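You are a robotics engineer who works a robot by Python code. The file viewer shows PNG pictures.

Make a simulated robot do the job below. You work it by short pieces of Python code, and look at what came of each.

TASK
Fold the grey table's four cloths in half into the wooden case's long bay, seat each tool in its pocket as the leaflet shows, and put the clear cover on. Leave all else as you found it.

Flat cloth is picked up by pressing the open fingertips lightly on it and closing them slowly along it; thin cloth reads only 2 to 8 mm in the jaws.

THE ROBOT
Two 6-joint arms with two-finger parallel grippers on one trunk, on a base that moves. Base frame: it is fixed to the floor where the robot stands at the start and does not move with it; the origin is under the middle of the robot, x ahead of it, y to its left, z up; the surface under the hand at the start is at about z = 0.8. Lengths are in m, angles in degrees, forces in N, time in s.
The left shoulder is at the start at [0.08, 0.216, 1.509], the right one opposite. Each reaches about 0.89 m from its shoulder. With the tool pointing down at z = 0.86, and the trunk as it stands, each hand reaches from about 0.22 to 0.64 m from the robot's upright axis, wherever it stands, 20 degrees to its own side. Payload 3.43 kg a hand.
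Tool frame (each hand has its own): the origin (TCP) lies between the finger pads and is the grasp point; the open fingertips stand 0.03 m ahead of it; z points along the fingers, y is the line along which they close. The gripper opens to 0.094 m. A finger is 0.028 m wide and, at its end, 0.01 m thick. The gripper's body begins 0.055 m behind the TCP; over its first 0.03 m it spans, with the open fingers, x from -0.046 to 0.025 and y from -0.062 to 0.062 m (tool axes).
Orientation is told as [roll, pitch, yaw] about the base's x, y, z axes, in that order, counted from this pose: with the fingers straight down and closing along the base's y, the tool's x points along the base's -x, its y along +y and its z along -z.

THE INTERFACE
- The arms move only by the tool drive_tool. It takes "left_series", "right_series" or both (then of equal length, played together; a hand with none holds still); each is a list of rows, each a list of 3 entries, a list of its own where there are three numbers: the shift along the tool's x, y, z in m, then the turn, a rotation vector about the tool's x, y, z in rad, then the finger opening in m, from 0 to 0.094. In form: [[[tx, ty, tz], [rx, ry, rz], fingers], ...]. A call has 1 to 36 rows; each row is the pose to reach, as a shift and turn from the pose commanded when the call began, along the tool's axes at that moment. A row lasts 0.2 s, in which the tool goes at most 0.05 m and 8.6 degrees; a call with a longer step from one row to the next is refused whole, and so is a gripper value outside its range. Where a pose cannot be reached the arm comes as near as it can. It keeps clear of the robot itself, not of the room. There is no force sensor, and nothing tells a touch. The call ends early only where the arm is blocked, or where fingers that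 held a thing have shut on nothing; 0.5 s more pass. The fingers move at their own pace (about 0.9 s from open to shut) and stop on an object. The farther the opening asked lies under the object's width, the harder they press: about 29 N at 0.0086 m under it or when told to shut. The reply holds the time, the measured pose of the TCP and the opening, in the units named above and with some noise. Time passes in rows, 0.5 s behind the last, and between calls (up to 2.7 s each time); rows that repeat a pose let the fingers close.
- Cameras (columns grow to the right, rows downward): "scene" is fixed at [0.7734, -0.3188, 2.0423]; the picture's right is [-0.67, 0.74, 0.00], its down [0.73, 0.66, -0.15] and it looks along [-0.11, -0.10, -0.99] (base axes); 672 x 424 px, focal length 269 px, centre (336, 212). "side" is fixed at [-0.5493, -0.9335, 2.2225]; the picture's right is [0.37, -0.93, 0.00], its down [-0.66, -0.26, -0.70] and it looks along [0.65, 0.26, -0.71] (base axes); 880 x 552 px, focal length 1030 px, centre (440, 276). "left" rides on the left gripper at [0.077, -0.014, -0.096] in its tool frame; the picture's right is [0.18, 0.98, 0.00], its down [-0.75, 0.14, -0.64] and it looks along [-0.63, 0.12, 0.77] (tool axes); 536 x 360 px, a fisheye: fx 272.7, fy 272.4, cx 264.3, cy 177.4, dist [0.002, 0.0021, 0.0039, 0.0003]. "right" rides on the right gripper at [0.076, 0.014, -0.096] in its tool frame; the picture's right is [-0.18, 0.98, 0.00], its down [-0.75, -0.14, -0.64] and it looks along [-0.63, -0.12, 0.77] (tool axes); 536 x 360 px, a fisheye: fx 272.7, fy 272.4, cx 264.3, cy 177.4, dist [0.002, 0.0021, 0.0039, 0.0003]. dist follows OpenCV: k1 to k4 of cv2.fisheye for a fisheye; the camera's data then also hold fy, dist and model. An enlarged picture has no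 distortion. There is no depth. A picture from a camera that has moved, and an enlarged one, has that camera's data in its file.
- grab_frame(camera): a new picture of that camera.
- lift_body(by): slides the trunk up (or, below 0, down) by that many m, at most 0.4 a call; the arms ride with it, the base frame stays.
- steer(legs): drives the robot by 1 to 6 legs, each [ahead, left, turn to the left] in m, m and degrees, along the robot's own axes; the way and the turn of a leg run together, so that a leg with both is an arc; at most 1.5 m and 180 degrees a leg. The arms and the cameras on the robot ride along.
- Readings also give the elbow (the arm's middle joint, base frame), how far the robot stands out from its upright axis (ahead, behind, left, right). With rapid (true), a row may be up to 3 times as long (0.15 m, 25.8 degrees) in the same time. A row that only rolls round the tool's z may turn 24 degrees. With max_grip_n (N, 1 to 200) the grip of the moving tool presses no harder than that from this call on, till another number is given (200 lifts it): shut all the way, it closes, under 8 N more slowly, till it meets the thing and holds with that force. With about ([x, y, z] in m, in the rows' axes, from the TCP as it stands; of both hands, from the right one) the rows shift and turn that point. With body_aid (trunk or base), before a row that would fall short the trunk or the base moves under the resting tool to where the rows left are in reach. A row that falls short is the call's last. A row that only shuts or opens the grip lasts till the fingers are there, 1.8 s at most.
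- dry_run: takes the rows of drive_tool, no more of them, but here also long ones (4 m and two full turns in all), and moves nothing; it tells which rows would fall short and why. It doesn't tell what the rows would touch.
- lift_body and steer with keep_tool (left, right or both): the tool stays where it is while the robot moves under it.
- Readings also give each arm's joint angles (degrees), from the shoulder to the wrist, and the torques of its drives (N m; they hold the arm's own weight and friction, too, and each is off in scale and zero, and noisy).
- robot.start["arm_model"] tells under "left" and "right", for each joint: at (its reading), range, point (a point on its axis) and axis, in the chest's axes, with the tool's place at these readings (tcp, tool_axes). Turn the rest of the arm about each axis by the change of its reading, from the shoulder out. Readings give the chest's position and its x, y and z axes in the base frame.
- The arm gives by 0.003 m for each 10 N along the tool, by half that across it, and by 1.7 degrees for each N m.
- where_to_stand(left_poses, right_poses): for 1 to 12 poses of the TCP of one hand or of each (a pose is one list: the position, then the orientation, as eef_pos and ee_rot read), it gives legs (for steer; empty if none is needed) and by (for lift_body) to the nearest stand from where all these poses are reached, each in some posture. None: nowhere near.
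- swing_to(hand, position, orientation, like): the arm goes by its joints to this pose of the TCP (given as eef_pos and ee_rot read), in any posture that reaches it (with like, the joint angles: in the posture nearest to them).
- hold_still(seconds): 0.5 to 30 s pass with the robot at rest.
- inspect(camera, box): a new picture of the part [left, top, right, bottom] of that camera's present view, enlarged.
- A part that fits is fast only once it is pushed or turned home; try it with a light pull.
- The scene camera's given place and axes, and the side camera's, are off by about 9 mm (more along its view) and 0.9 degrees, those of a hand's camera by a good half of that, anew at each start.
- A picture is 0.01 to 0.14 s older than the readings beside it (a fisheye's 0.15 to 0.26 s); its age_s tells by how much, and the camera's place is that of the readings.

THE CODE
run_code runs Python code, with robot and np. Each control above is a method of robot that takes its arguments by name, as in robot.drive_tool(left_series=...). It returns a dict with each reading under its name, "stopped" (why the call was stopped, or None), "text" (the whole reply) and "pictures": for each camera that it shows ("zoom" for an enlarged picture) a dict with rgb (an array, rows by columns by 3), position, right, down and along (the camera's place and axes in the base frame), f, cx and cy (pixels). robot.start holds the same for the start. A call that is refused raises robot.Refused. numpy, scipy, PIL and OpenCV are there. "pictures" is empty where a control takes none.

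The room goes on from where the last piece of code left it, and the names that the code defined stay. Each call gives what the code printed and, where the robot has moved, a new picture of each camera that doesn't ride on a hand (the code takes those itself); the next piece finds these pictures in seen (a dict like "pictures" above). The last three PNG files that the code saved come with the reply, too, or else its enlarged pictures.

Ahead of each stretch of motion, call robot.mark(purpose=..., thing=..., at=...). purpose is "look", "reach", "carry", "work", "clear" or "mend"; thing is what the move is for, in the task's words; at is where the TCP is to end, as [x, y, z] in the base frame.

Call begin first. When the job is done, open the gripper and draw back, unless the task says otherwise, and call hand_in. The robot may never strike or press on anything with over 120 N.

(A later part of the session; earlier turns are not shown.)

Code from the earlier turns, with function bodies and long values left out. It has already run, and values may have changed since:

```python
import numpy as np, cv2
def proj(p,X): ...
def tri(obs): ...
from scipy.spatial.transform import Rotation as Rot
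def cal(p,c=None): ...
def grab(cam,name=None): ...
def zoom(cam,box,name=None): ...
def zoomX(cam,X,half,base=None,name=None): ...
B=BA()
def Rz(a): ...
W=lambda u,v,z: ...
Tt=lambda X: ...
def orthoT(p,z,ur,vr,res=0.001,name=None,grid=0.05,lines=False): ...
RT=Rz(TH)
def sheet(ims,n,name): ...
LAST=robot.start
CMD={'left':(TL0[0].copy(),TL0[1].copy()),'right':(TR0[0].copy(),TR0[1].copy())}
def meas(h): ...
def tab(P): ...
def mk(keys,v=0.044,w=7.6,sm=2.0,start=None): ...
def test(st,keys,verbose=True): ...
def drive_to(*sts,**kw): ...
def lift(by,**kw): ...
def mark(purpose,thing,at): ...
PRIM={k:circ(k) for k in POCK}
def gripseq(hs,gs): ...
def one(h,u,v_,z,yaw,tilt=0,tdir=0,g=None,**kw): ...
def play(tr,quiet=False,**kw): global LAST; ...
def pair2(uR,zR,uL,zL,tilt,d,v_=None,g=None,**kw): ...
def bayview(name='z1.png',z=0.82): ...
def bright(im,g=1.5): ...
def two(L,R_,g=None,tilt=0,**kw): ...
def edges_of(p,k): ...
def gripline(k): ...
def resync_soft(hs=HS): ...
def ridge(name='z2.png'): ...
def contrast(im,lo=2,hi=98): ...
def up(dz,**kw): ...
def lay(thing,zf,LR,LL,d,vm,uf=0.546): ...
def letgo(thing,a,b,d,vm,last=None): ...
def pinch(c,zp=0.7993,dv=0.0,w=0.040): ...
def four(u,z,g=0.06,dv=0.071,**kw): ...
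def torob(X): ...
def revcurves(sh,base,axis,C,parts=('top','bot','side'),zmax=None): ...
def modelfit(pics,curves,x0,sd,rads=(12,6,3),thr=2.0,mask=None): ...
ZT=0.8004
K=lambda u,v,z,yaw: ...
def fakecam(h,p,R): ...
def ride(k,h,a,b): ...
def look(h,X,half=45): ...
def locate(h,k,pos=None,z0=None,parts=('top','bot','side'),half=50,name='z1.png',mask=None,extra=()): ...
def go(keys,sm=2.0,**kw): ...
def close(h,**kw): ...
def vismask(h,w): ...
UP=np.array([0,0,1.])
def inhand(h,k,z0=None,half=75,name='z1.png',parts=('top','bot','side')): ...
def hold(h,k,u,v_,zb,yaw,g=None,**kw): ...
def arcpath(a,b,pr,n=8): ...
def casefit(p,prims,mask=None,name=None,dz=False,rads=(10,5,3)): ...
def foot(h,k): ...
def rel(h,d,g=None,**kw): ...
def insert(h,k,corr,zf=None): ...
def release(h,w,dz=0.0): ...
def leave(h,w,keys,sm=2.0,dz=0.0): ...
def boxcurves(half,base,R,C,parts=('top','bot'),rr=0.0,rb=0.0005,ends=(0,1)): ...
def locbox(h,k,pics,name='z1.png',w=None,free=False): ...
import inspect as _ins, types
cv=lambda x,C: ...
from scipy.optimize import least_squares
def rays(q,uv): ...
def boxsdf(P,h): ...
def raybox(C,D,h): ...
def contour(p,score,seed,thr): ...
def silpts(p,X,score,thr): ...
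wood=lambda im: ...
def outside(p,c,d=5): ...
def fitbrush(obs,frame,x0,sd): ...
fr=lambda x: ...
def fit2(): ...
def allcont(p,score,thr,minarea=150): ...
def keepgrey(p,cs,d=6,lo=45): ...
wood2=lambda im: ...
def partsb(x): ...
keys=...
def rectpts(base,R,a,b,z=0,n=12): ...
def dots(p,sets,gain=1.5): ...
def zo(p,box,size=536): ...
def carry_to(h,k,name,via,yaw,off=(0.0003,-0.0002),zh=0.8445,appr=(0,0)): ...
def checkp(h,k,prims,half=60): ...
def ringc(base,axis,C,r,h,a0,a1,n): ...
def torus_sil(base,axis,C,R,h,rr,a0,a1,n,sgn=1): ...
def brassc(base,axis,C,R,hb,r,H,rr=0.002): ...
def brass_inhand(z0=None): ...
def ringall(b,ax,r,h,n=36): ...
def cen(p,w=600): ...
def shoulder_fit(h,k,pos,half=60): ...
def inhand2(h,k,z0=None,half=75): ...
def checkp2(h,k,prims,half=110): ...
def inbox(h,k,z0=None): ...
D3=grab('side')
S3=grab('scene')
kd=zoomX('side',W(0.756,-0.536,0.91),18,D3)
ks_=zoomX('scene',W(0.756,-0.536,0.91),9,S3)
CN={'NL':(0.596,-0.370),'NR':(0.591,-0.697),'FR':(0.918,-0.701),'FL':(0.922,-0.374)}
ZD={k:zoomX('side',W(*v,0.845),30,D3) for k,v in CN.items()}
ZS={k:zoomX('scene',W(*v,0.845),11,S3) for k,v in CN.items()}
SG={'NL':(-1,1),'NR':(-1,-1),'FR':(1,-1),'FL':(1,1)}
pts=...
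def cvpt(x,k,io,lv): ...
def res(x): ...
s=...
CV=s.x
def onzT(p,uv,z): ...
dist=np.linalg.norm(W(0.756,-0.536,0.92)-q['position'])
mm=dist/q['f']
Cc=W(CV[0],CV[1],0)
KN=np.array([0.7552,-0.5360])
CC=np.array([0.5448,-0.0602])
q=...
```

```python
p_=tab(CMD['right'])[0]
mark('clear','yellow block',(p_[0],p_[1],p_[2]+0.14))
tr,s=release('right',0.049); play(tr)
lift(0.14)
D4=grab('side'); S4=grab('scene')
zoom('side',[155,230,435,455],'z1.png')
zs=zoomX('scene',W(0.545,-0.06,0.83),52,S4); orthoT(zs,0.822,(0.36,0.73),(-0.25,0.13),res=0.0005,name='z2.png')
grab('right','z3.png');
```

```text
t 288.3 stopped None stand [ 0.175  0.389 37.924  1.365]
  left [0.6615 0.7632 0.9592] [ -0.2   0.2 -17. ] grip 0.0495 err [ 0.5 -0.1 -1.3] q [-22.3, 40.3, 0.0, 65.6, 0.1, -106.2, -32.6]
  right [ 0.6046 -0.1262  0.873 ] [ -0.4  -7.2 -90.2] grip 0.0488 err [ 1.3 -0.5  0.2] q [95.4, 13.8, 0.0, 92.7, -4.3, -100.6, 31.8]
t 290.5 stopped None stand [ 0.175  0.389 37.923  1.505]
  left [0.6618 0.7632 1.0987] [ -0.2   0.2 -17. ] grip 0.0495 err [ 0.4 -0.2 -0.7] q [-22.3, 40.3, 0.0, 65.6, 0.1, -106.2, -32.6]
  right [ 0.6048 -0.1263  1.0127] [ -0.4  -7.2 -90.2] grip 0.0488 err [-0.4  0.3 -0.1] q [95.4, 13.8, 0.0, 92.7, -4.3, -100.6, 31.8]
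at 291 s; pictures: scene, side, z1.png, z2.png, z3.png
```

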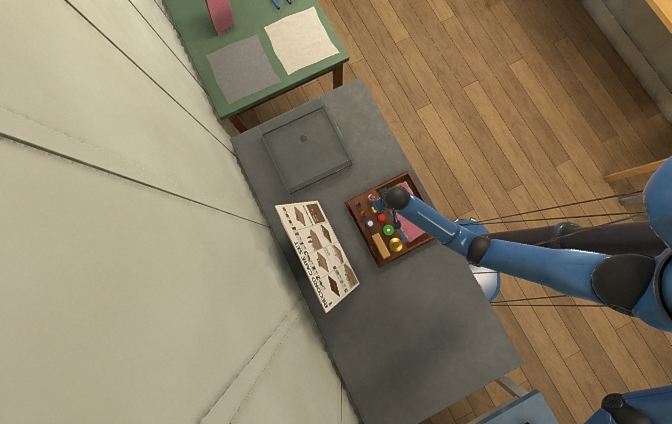

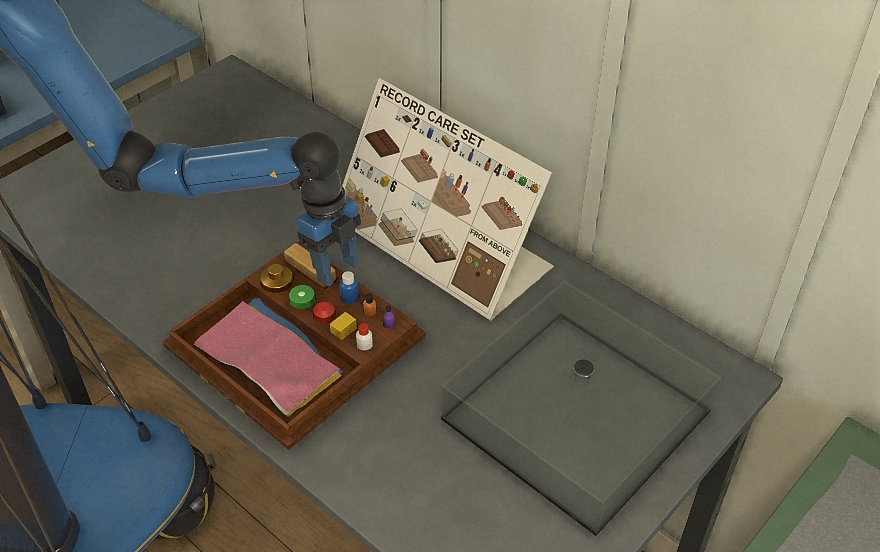

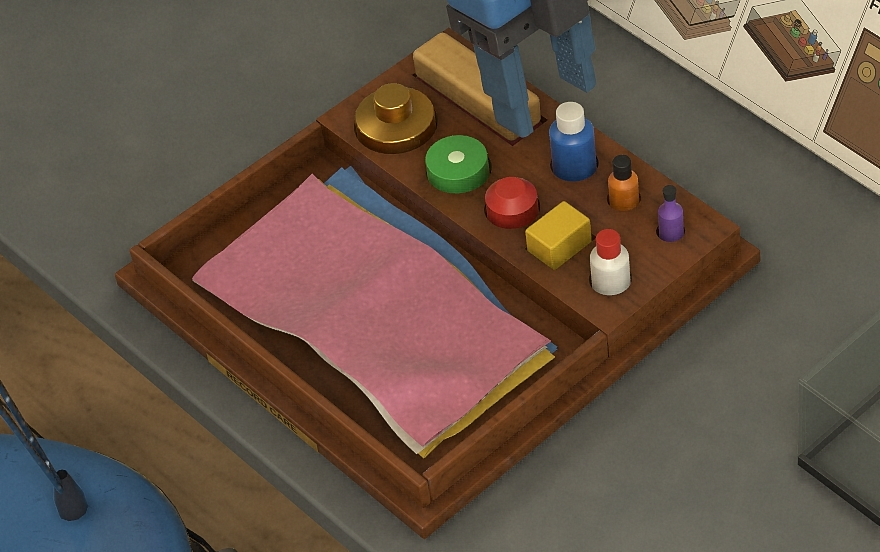

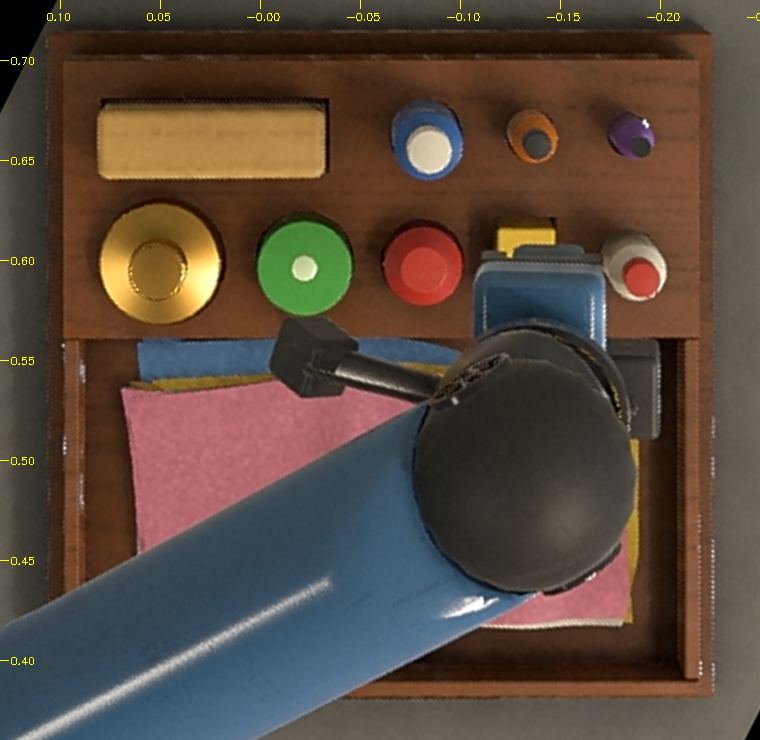

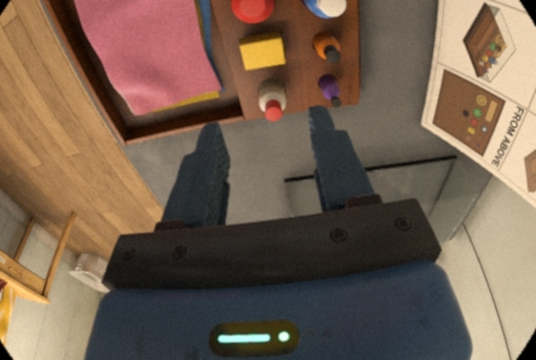

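```python
TL=5
mark('reach','clear cover',(KN[0]-0.003,KN[1],0.93))
drive_to((0.07,-0.165,37.9))
go([one('right',0.735,-0.546,0.965,-6,TL,-6,g=0.060),one('right',KN[0]-0.002,KN[1],0.950,0,TL,0,g=0.060,v=0.02),one('right',KN[0]-0.001,KN[1],0.947,0,TL,0,g=0.060,n=1)],sm=2.0)
pr=grab('right','z1.png'); zk=zoomX('right',W(*KN,0.92),55,pr,'z2.png'); grab('left','z3.png');
```

```text
t 295.2 stopped None stand [ 0.074 -0.167 37.587  1.505]
  left [0.5625 0.2042 1.0987] [ -0.3   0.2 -17.4] grip 0.0495 err [ 0.5 -0.3 -0.7] q [-22.3, 40.3, 0.0, 65.7, 0.1, -106.3, -32.6]
  right [ 0.5005 -0.6851  1.0137] [ -0.4  -7.3 -90.5] grip 0.0488 err [-0.4  0.3 -0.1] q [95.4, 13.9, 0.0, 92.7, -4.3, -100.7, 31.8]
t 298.6 stopped None stand [ 0.074 -0.168 37.582  1.505]
  left [0.5623 0.2032 1.0992] [ -0.2   0.2 -17.4] grip 0.0495 err [ 0.3 -1.3 -0.2] q [-22.3, 40.3, 0.0, 65.7, 0.1, -106.3, -32.6]
  right [ 0.7508 -0.5365  0.9766] [ 0.2 -5.1 -0. ] grip 0.0589 err [-0.8 -0.5 -0.3] q [65.6, 28.8, 0.0, 63.5, 2.6, -87.9, -28.0]
at 299 s; pictures: scene, side, z1.png, z2.png, z3.png
```

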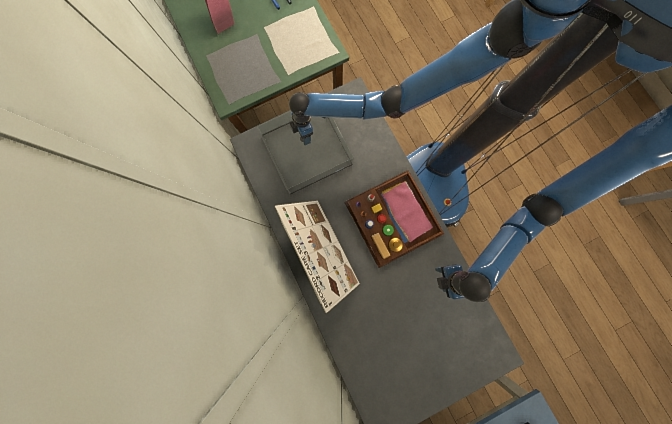

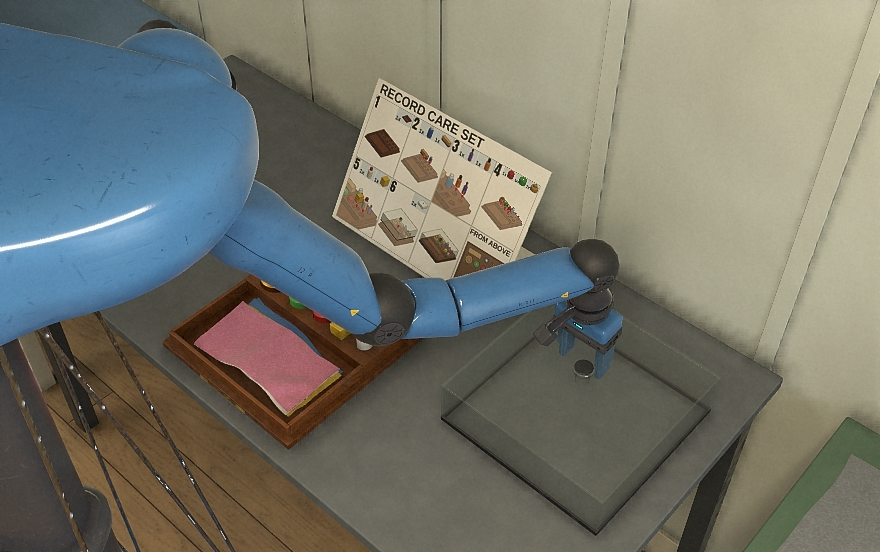

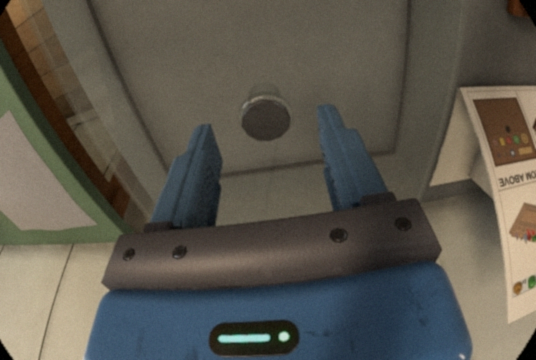

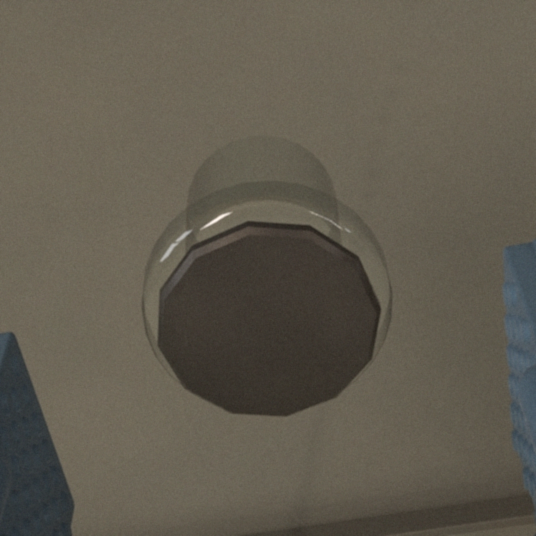

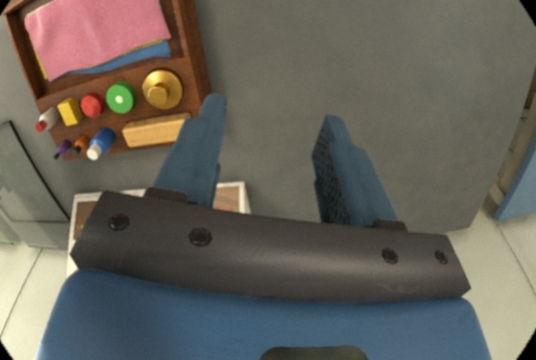

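```python
print('cap centre by hand cam',onzT(zk,(269,322),0.9305))
def knobc(x,C):
    b=W(x[0],x[1],x[2]); o=[torus_sil(b,UP,C,x[3],0.9275,0.004,75,110,6),torus_sil(b,UP,C,x[3],0.9275,0.004,-110,-75,6),torus_sil(b,UP,C,x[3],0.9195,0.004,-60,60,11,-1),ringc(b,UP,C,0.0159,0.9302,110,250,15),ringc(b,UP,C,0.01225,0.8946,-70,70,11)]
    return np.concatenate([a for a,b in o]),np.concatenate([b for a,b in o])
y,info,ims=modelfit([zk],knobc,[*KN,0,0.0184],[.003,.003,.0005,.0005],(14,8,5),thr=0.7); print(np.round(y,4),info)
D5=grab('side'); S5=grab('scene'); L5=grab('left')
CK={k:CC+np.array(s)*0.157 for k,s in SG.items()}
def blkpts(z,h=0.157,n=80): return rectpts(W(0.5449,-0.0599,z),RT@Rz(0.002),h,h-0.0002,0,n)
REFD={k:zoomX('side',W(*CK[k],0.83),28,D5) for k in ('NL','NR')}
REFS={k:zoomX('scene',W(*CK[k],0.83),10,S5) for k in CK}
sets=[(blkpts(0.8399),(0,255,0)),(blkpts(0.8135),(255,255,0))]
sheet([dots(REFS[k],sets,1.8) for k in CK],2,'z1.png')
REFL=zoomX('left',W(0.55,0.09,0.83),100,L5)
sheet([dots(REFD[k],sets,1.8) for k in REFD],2,'z2.png'); sheet([ims[0],dots(REFL,sets,1.5)],2,'z3.png')
```

```text
cap centre by hand cam [ 0.75445602 -0.53624014  0.9305    ]
[ 0.7591 -0.5371 -0.0054  0.0188] n 48 med 0.44 px inl 0.83
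at 299 s; pictures: z1.png, z2.png, z3.png
```

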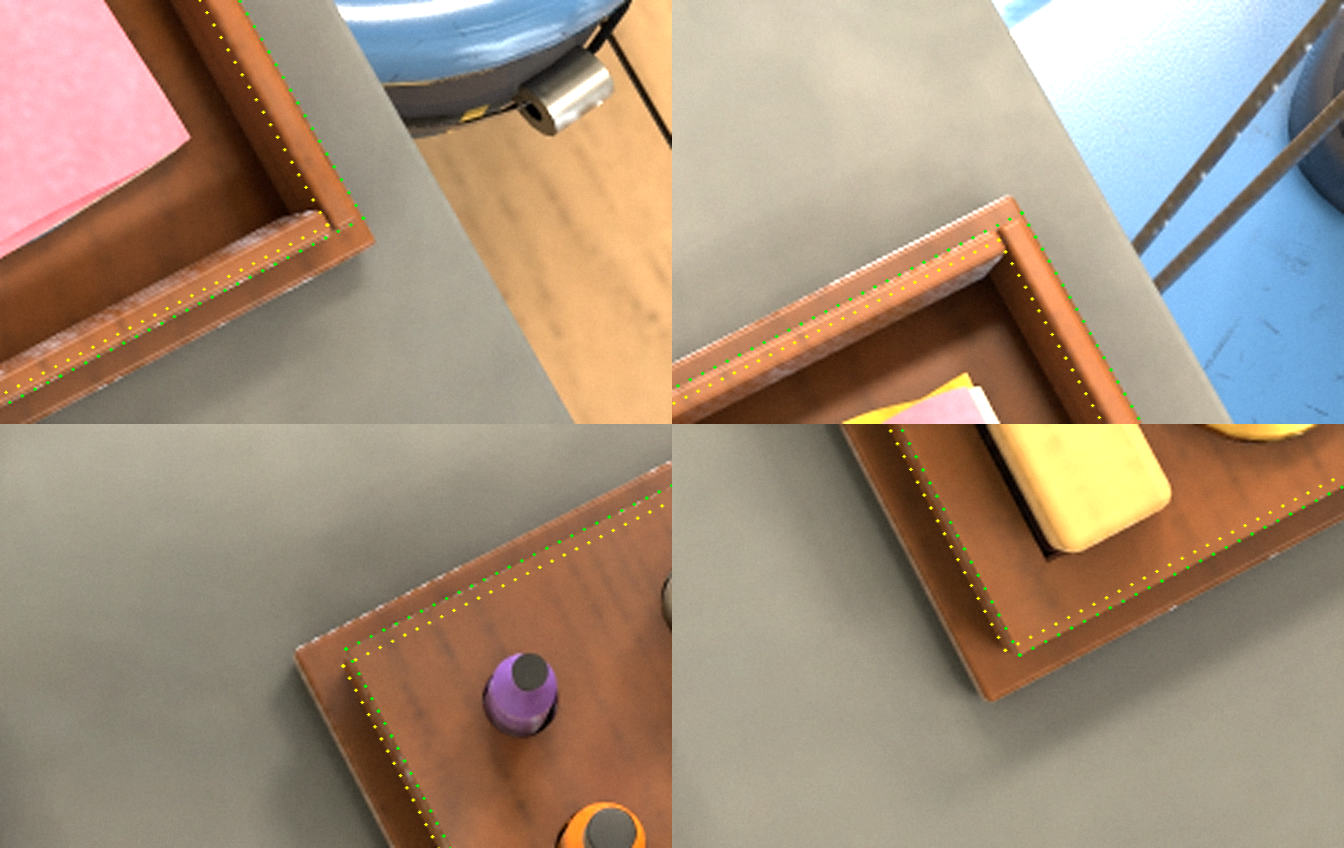

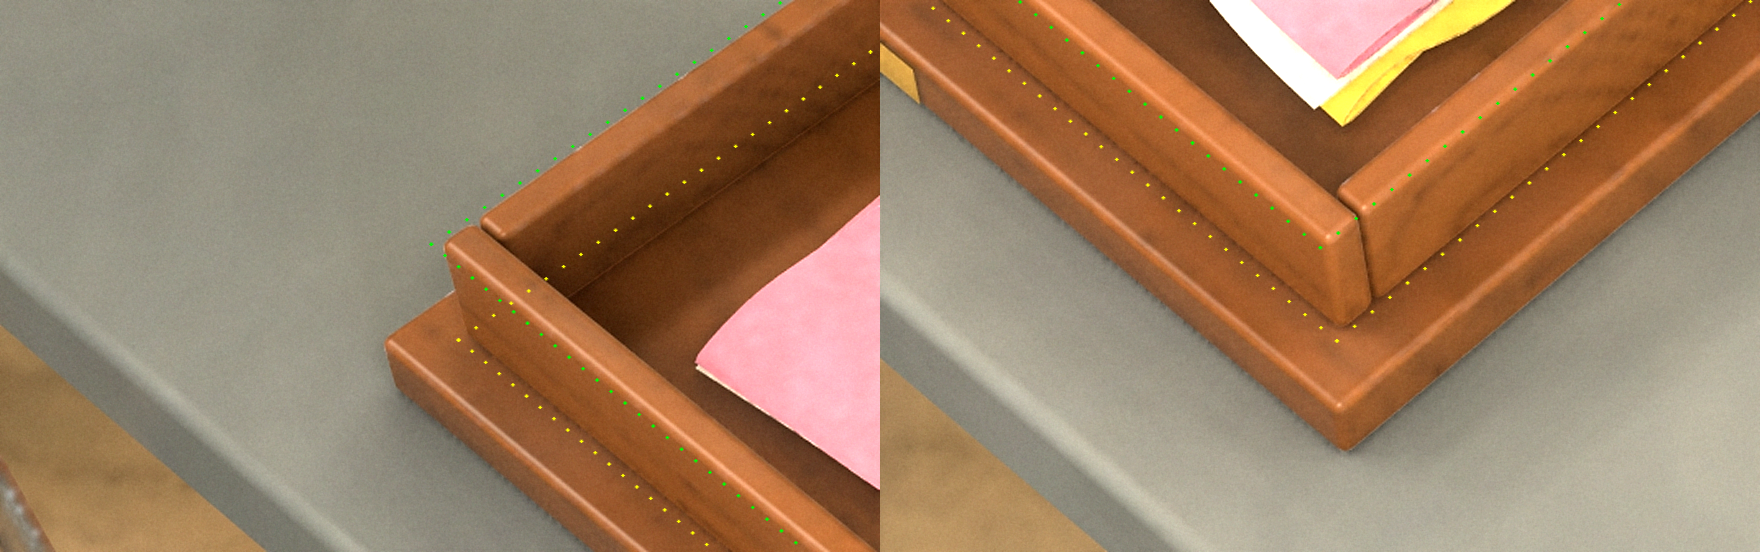

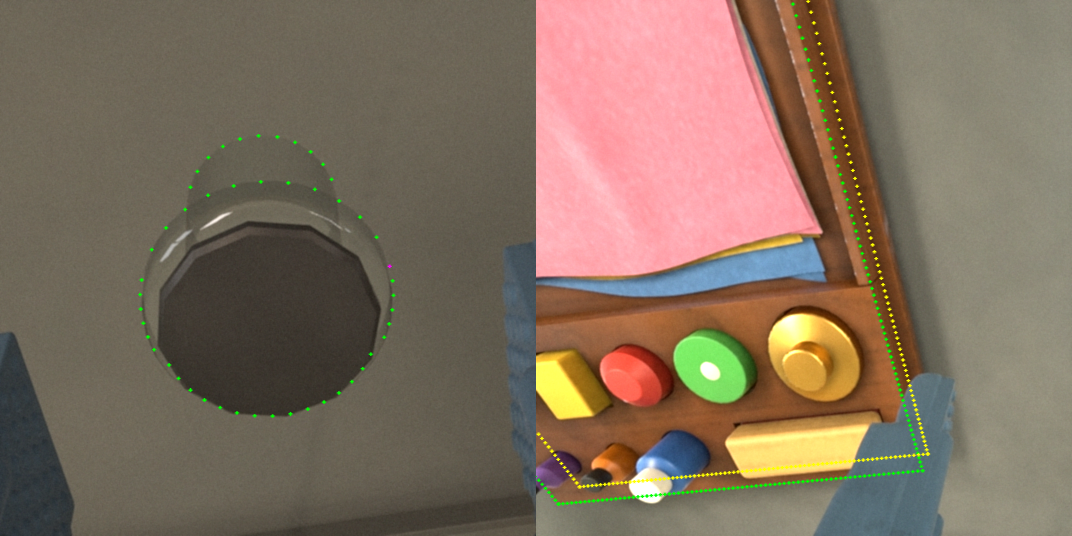

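```python
mark('reach','clear cover',(KN[0],KN[1],0.9305))
go([one('right',0.7560,-0.5356,0.925,0,TL,0,g=0.054,v=0.016),one('right',0.7577,-0.5356,0.9008,0,TL,0,g=0.050,v=0.013)],sm=1.5)
close('right')
pr0=grab('right'); zk0=zoomX('right',W(*KN,0.92),75,pr0,'z1.png'); print(LAST['right_joint torques'])
D6=grab('side'); S6=grab('scene'); zoomX('side',W(*KN,0.93),25,D6,'z2.png')
ZD6={k:zoomX('side',W(*v,0.845),30,D6) for k,v in CN.items()}
def covpts(x,n=90):
    b=W(x[0],x[1],ZT); R=RT@Rz(np.radians(x[2]))
    return [(rectpts(b,R,x[3],x[4],0,n),(255,255,0)),(rectpts(b,R,x[3],x[4],x[6],n),(0,255,0)),(rectpts(b,R,x[3],x[4],x[7],n),(0,255,255))]
sheet([dots(ZD6[k],covpts(CV),1.7) for k in CN],2,'z3.png')
```

```text
t 299.9 stopped None stand [ 0.074 -0.168 37.582  1.505]
  left [0.5625 0.2031 1.0991] [ -0.2   0.2 -17.4] grip 0.0495 err [ 0.5 -1.4 -0.3] q [-22.3, 40.3, 0.0, 65.8, 0.1, -106.3, -32.6]
  right [ 0.7543 -0.5361  0.931 ] [ 0.3 -4.9  0. ] grip 0.0499 err [-0.8 -0.5  0.3] q [65.4, 31.2, 0.0, 51.3, 2.6, -78.3, -28.2]
t 300.9 stopped None stand [ 0.074 -0.168 37.582  1.505]
  left [0.5624 0.2032 1.0991] [ -0.2   0.2 -17.4] grip 0.0495 err [ 0.4 -1.3 -0.3] q [-22.3, 40.3, 0.0, 65.7, 0.1, -106.3, -32.6]
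  right [ 0.7545 -0.5362  0.9307] [ 0.2 -4.9  0. ] grip 0.0355 err [-0.5 -0.6  0. ] q [65.4, 31.3, 0.0, 51.0, 2.5, -78.1, -28.2]
[-0.1, 18.4, 0.16, 7.12, 0.11, 0.18, 0.08]
at 301 s; pictures: scene, side, z1.png, z2.png, z3.png
```

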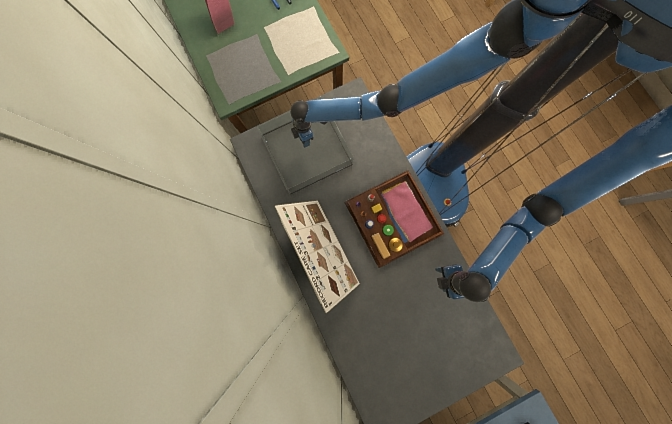

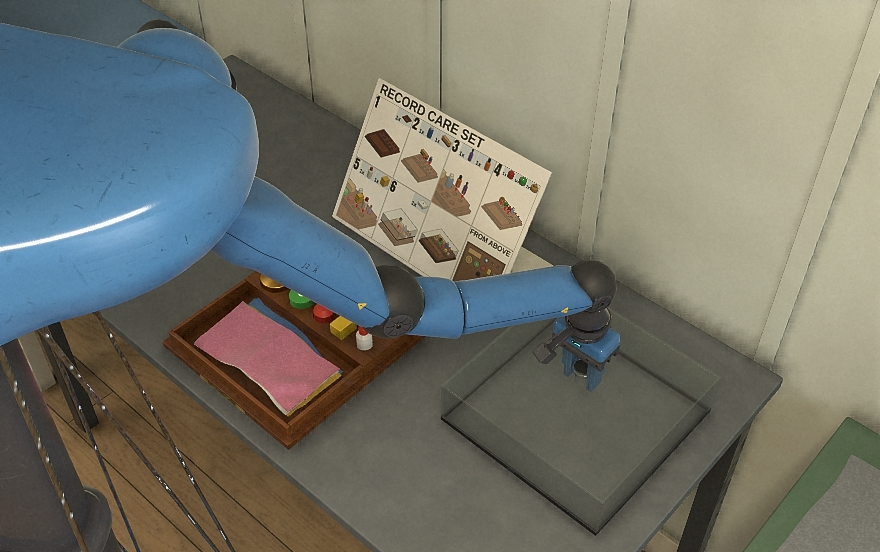

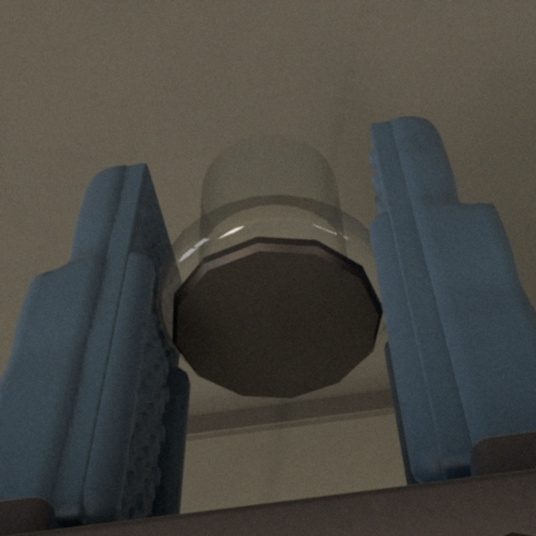

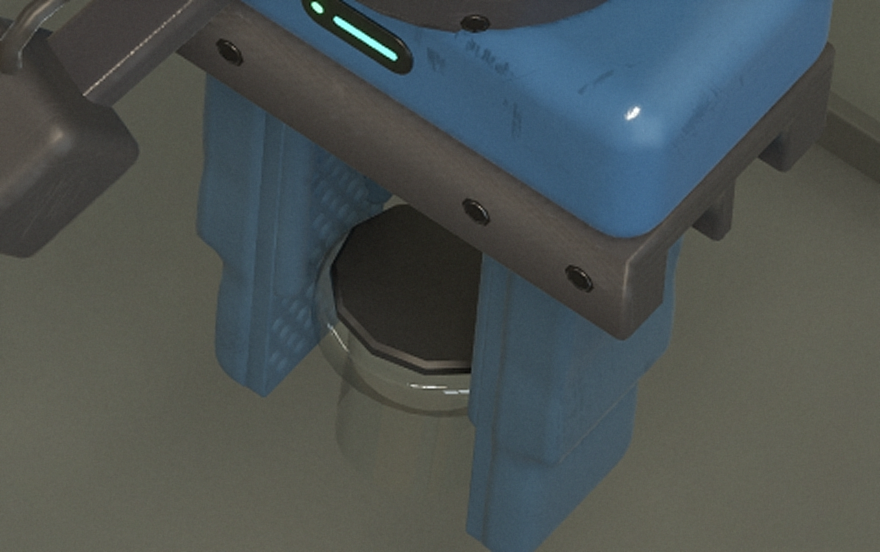

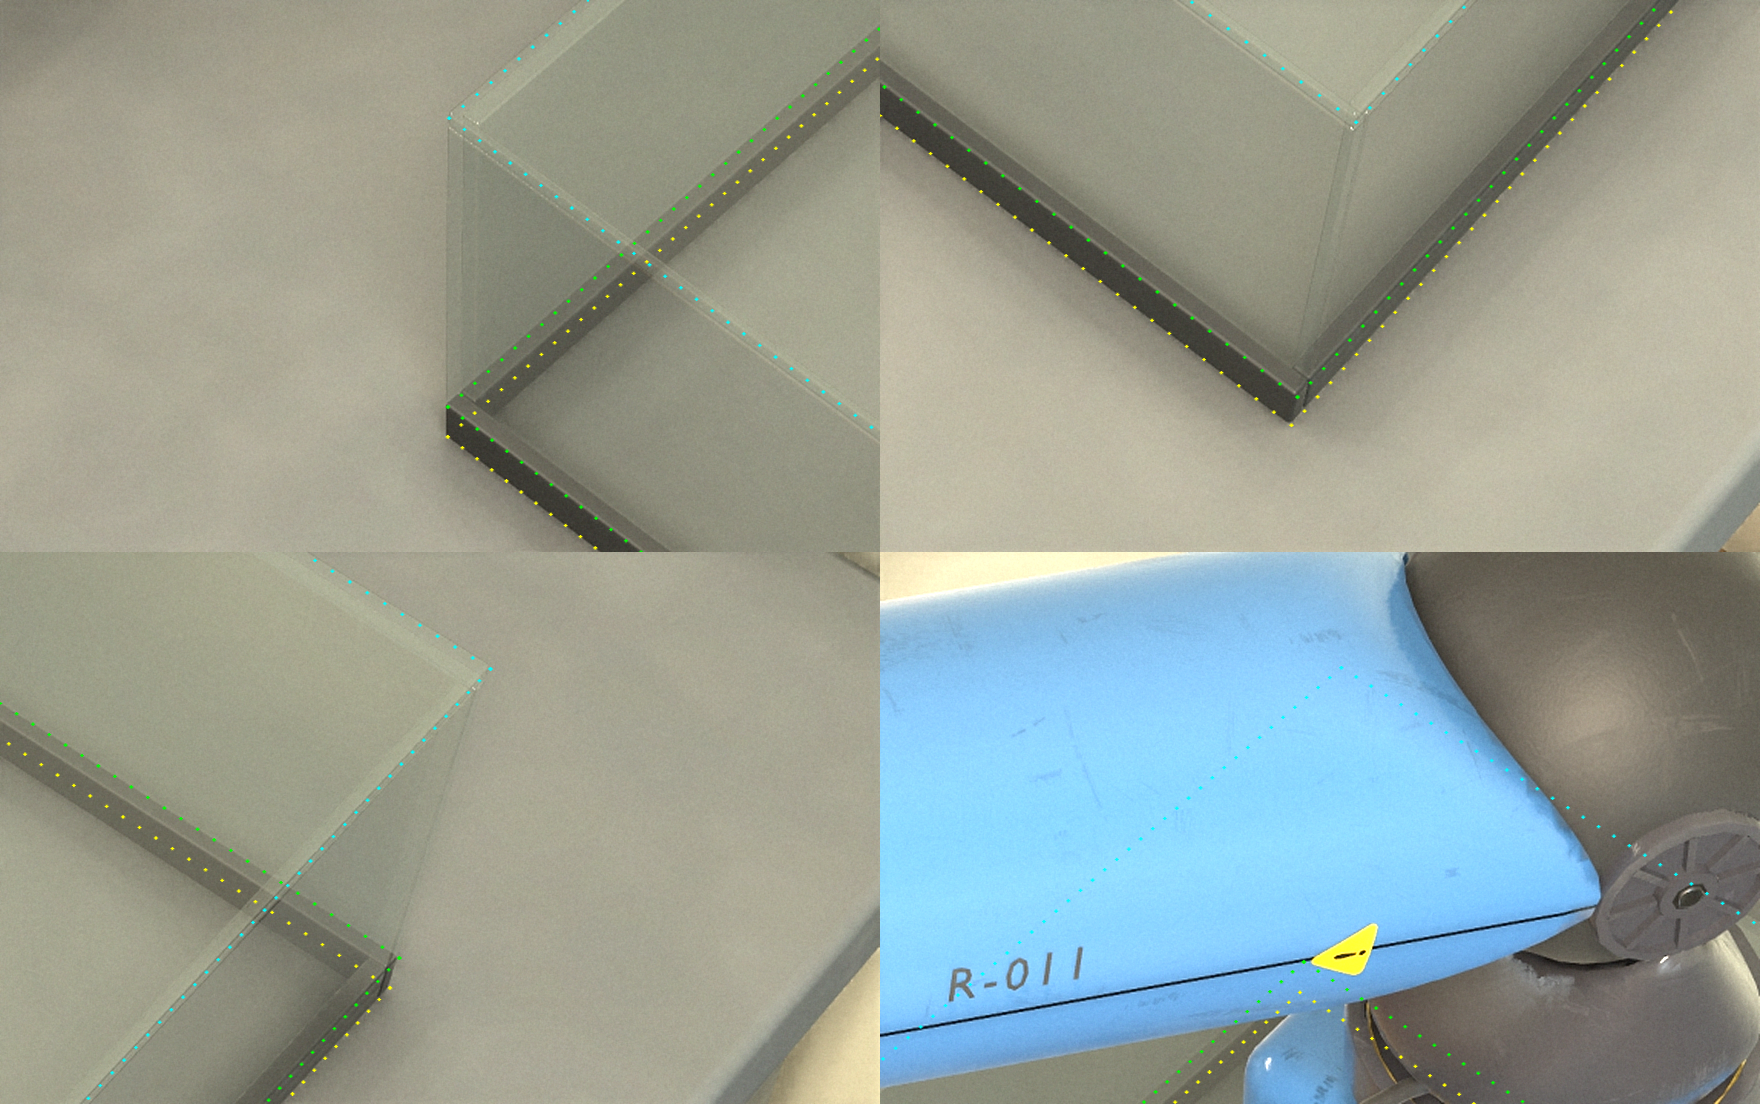

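```python
tp,tR=meas('right')
COV=((W(CV[0],CV[1],ZT)-tp)@tR, tR.T@RT@Rz(np.radians(CV[2])))
def covpose():
    tp,tR=meas('right'); return tp+tR@COV[0],tR@COV[1]
def covsets(b,R,n=90): return [(rectpts(b,R,CV[3],CV[4],0,n),(255,255,0)),(rectpts(b,R,CV[3],CV[4],CV[6],n),(0,255,0)),(rectpts(b,R,CV[3],CV[4],CV[7],n),(0,255,255))]
K0=tab(CMD['right'])
mark('carry','clear cover',(CC[0],CC[1],0.944))
go([rel('right',[0,0,0.012],v=0.008),rel('right',[-0.02,0.004,0.10],v=0.025),rel('right',[-0.03,0.008,0.113],n=1.5)],sm=2.0)
b,R=covpose(); print(Tt(b),LAST['right_joint torques'])
D7=grab('side'); S7=grab('scene')
cn=lambda b,R,k,z=0.045:b+R@[SG[k][0]*CV[3],SG[k][1]*CV[4],z]
ZD7={k:zoomX('side',cn(b,R,k),32,D7) for k in CN}; ZS7={k:zoomX('scene',cn(b,R,k),12,S7) for k in CN}
sheet([dots(ZD7[k],covsets(b,R),1.7) for k in CN],2,'z2.png'); sheet([dots(ZS7[k],covsets(b,R),1.7) for k in CN],2,'z3.png')
pr1=grab('right'); zk1=zoomX('right',b+R@[0,0,0.12],75,pr1); sheet([dots(zk0,[]),dots(zk1,[])],2,'z1.png')
```

```text
t 303.7 stopped None stand [ 0.075 -0.169 37.582  1.505]
  left [0.5636 0.2026 1.0988] [ -0.2   0.3 -17.4] grip 0.0495 err [ 1.6 -1.9 -0.6] q [-22.3, 40.3, 0.0, 65.7, 0.1, -106.3, -32.6]
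  right [ 0.725  -0.5274  1.0443] [ 0.3 -4.8  0. ] grip 0.0355 err [-0.1  0.2  0.6] q [66.1, 24.6, 0.0, 82.8, 2.6, -103.2, -27.8]
[ 0.72522718 -0.52704893  0.91392481] [0.04, 21.7, 0.11, 10.26, 0.13, 0.16, 0.05]
at 304 s; pictures: scene, side, z2.png, z3.png, z1.png
```

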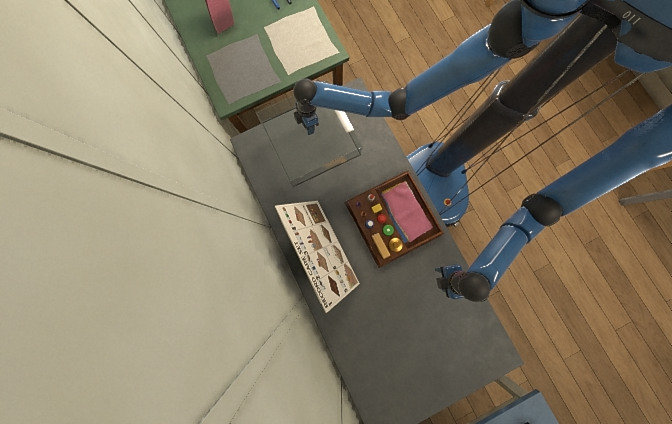

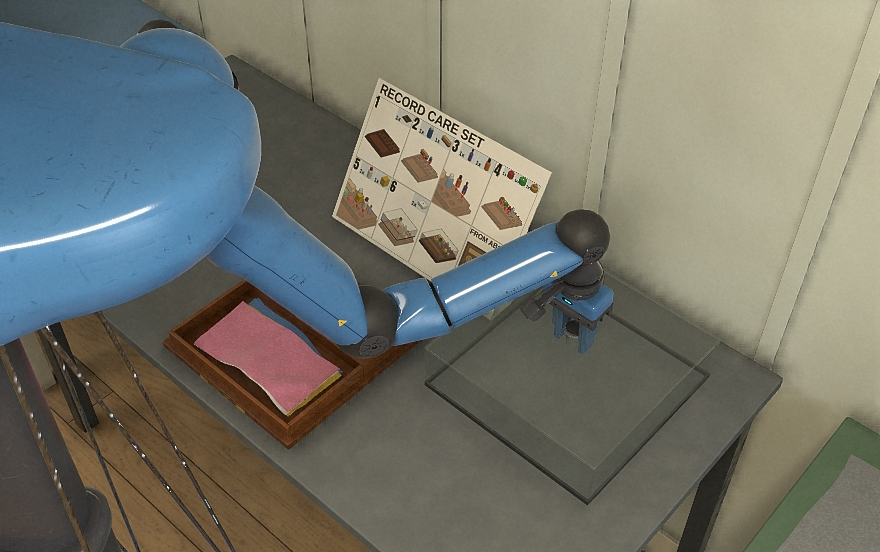

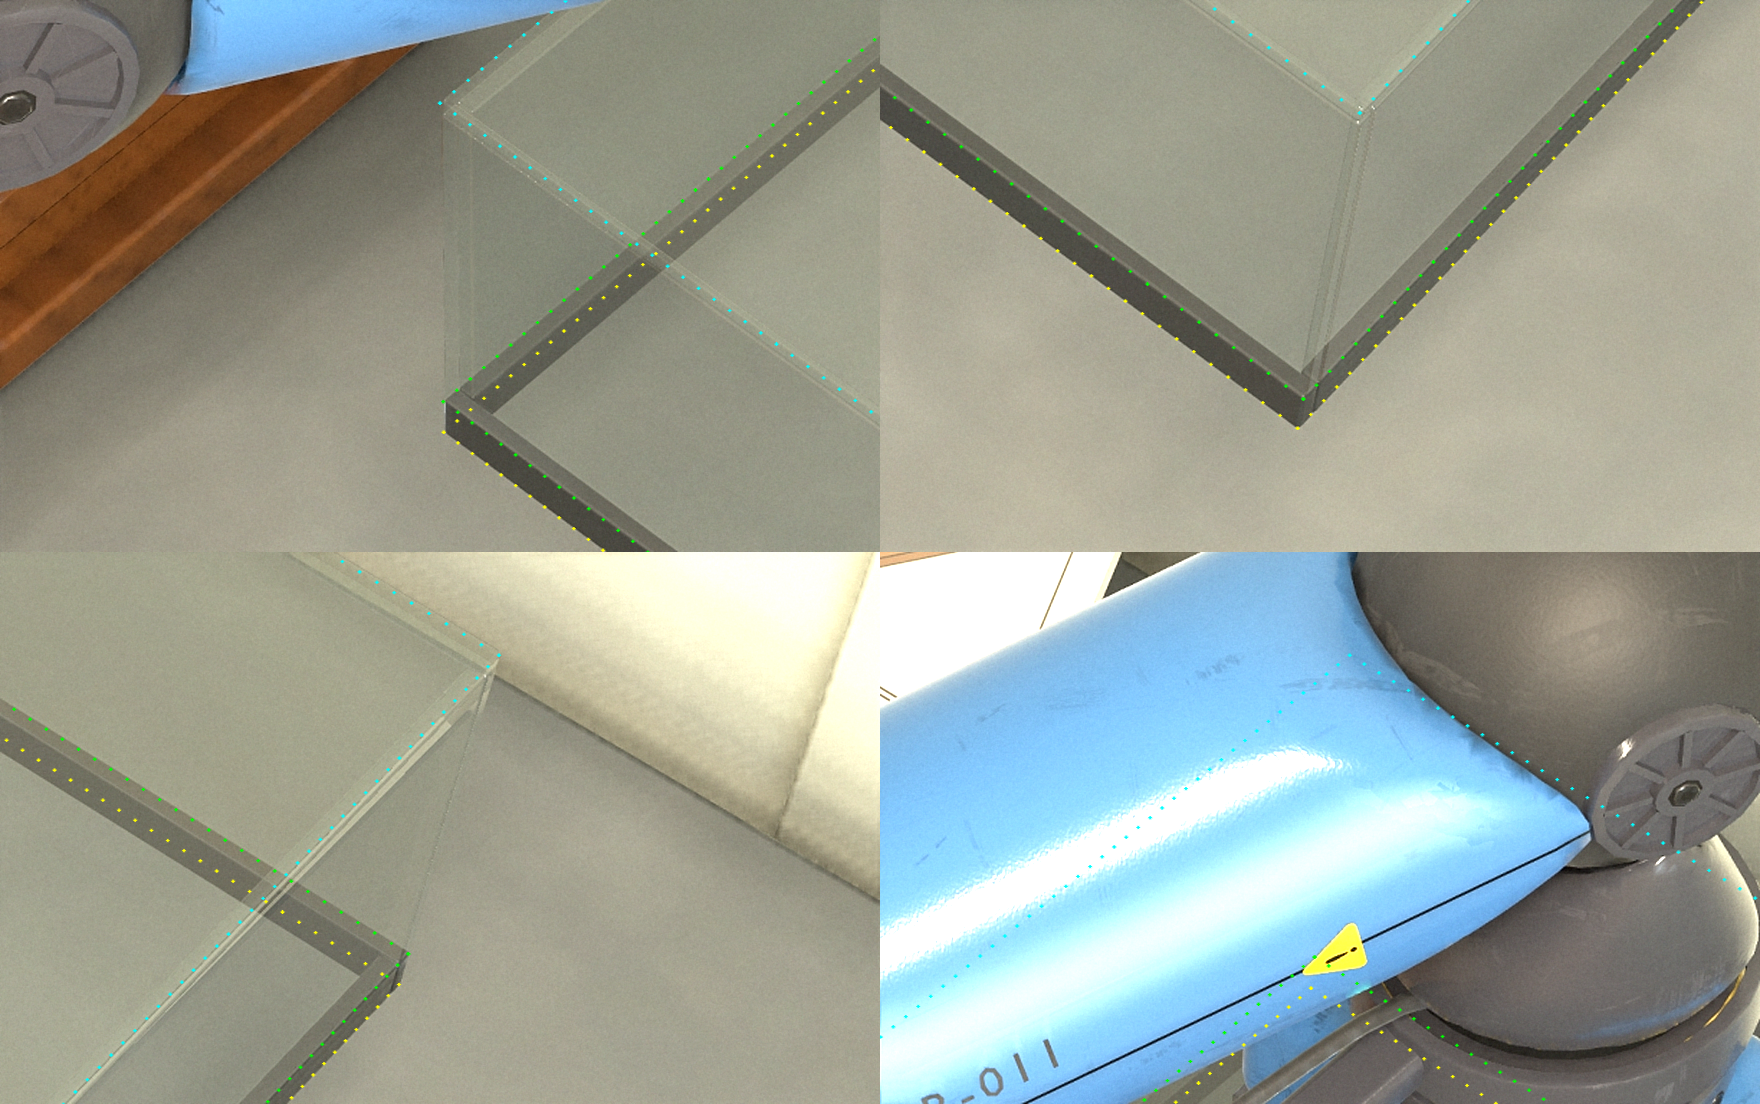

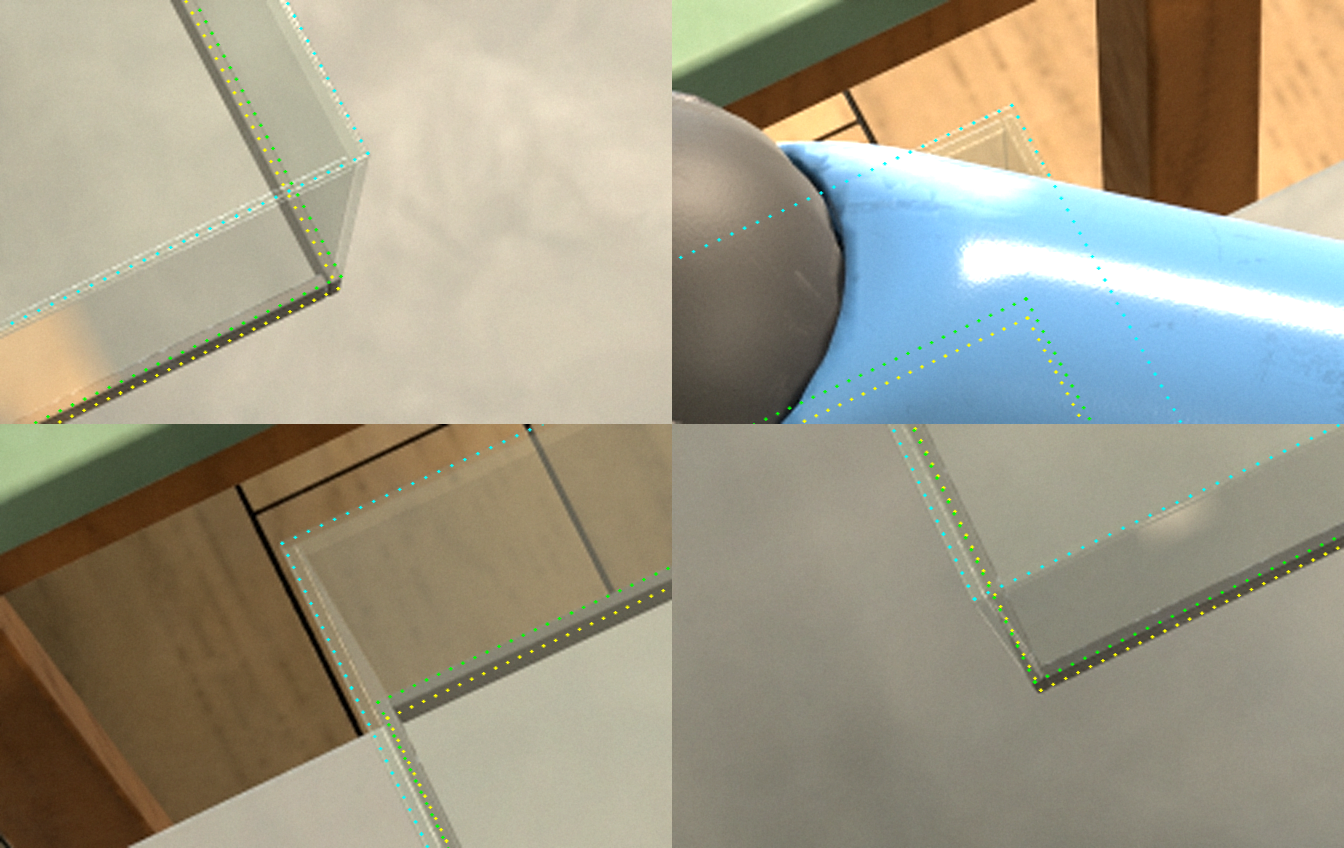

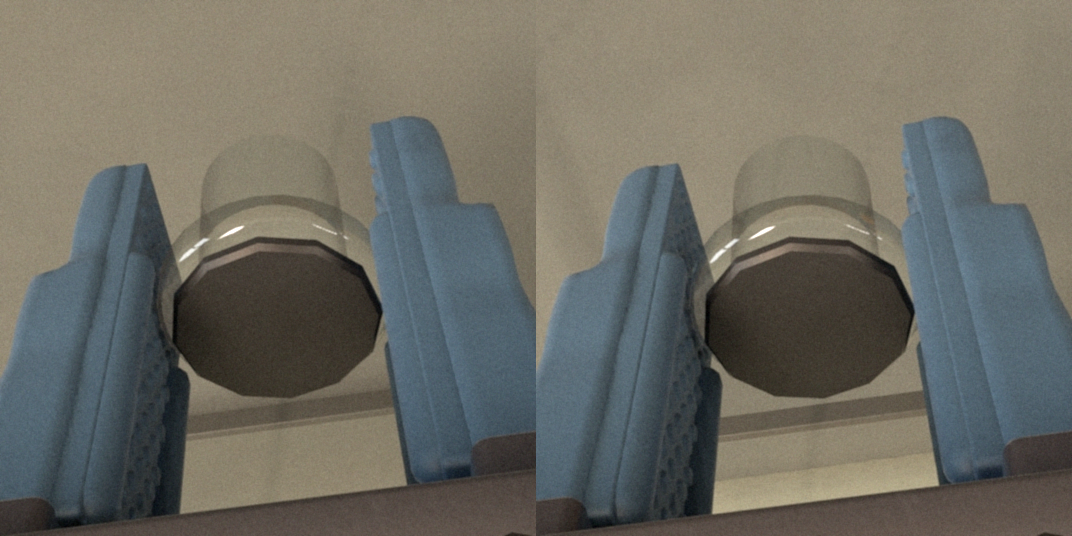

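```python
def covkey(u,v,z,yaw=0.11,**kw):
    Rc=Rz(np.radians(yaw)); R=Rc@COV[1].T; d=dict(kw); d['right']=(np.array([u,v,z])-R@COV[0],R,None); return d
CT=np.array([0.5450,-0.0600])
keys=[covkey(0.655,-0.46,0.913,-0.3,v=0.028),covkey(0.60,-0.27,0.913,0.11,v=0.034),covkey(0.552,-0.085,0.913,v=0.034),covkey(*CT,0.908,v=0.015),covkey(*CT,0.862,v=0.016),covkey(*CT,0.851,n=2)]
go(keys,sm=3.0)
b,R=covpose(); print(np.round(Tt(b),4),np.round(np.degrees(Rot.from_matrix(RT.T@R).as_rotvec()),2),LAST['right_joint torques'])
def covlook():
    global ZD8,ZS8,D8,S8
    b,R=covpose(); D8=grab('side'); S8=grab('scene')
    ZD8={k:zoomX('side',cn(b,R,k,0.0),30,D8) for k in CN}; ZS8={k:zoomX('scene',cn(b,R,k,0.0),10,S8) for k in CN}
    sets=covsets(b,R)[:2]+[(blkpts(0.8399),(255,0,255))]
    sheet([dots(ZD8[k],sets,1.7) for k in CN],2,'z2.png'); sheet([dots(ZS8[k],sets,1.7) for k in CN],2,'z3.png')
    sheet([dots(grab('right'),[],1.3),dots(grab('left'),[],1.3)],2,'z1.png')
covlook()
```

```text
Traceback (most recent call last):
  File "code153", line 4, in <module>
    keys=[covkey(0.655,-0.46,0.913,-0.3,v=0.028),covkey(0.60,-0.27,0.913,0.11,v=0.034),covkey(0.552,-0.085,0.913,v=0.034),covkey(*CT,0.908,v=0.015),covkey(*CT,0.862,v=0.016),covkey(*CT,0.851,n=2)]
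          ~~~~~~^^^^^^^^^^^^^^^^^^^^^^^^^^^^^^^^
TypeError: covkey() got multiple values for argument 'v'
at 304 s; pictures: none, as the robot has not moved
```

```python
def covkey(u_,v_,z,yaw=0.11,**kw):
    Rc=Rz(np.radians(yaw)); R=Rc@COV[1].T; d=dict(kw); d['right']=(np.array([u_,v_,z])-R@COV[0],R,None); return d
keys=[covkey(0.655,-0.46,0.913,-0.3,v=0.028),covkey(0.60,-0.27,0.913,0.11,v=0.034),covkey(0.550,-0.075,0.913,v=0.034),covkey(*CT,0.910,n=1.5),covkey(*CT,0.862,v=0.016),covkey(*CT,0.851,n=2)]
tr=mk(keys,sm=3.0); print(len(tr['right'])); print(np.round([p+R@COV[0] for p,R,g in tr['right']],3)[-14:])
go(keys,sm=3.0)
b,R=covpose(); print(np.round(Tt(b),4),np.round(np.degrees(Rot.from_matrix(RT.T@R).as_rotvec()),2),LAST['right_joint torques'])
def covlook():
    global ZD8,ZS8,D8,S8
    b,R=covpose(); D8=grab('side'); S8=grab('scene')
    ZD8={k:zoomX('side',cn(b,R,k,0.0),30,D8) for k in CN}; ZS8={k:zoomX('scene',cn(b,R,k,0.0),10,S8) for k in CN}
    sets=covsets(b,R)[:2]+[(blkpts(0.8399),(255,0,255))]
    sheet([dots(ZD8[k],sets,1.7) for k in CN],2,'z2.png'); sheet([dots(ZS8[k],sets,1.7) for k in CN],2,'z3.png')
    sheet([dots(grab('right'),[],1.3),dots(grab('left'),[],1.3)],2,'z1.png')
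covlook()
```

```text
25
[[ 0.591 -0.235  0.913]
 [ 0.583 -0.202  0.913]
 [ 0.574 -0.17   0.913]
 [ 0.566 -0.137  0.913]
 [ 0.558 -0.106  0.913]
 [ 0.551 -0.082  0.912]
 [ 0.547 -0.067  0.908]
 [ 0.546 -0.062  0.899]
 [ 0.545 -0.06   0.885]
 [ 0.545 -0.06   0.871]
 [ 0.545 -0.06   0.861]
 [ 0.545 -0.06   0.855]
 [ 0.545 -0.06   0.852]
 [ 0.545 -0.06   0.851]]
t 309.2 stopped None stand [ 0.075 -0.167 37.582  1.504]
  left [0.5633 0.2034 1.0986] [ -0.3   0.2 -17.4] grip 0.0495 err [ 1.3 -1.1 -0.8] q [-22.3, 40.3, 0.0, 65.7, 0.1, -106.3, -32.6]
  right [ 0.5429 -0.0595  0.9836] [ 0.4 -4.8  0.8] grip 0.0355 err [-1.7  0.4  2.2] q [-4.1, -1.6, 0.0, 106.7, -2.9, -101.2, 40.3]
[ 0.5431 -0.0587  0.8532] [0.18 0.09 0.24] [0.23, 12.23, 0.14, 10.47, -0.12, 0.13, 0.05]
at 309 s; pictures: scene, side, z2.png, z3.png, z1.png
```

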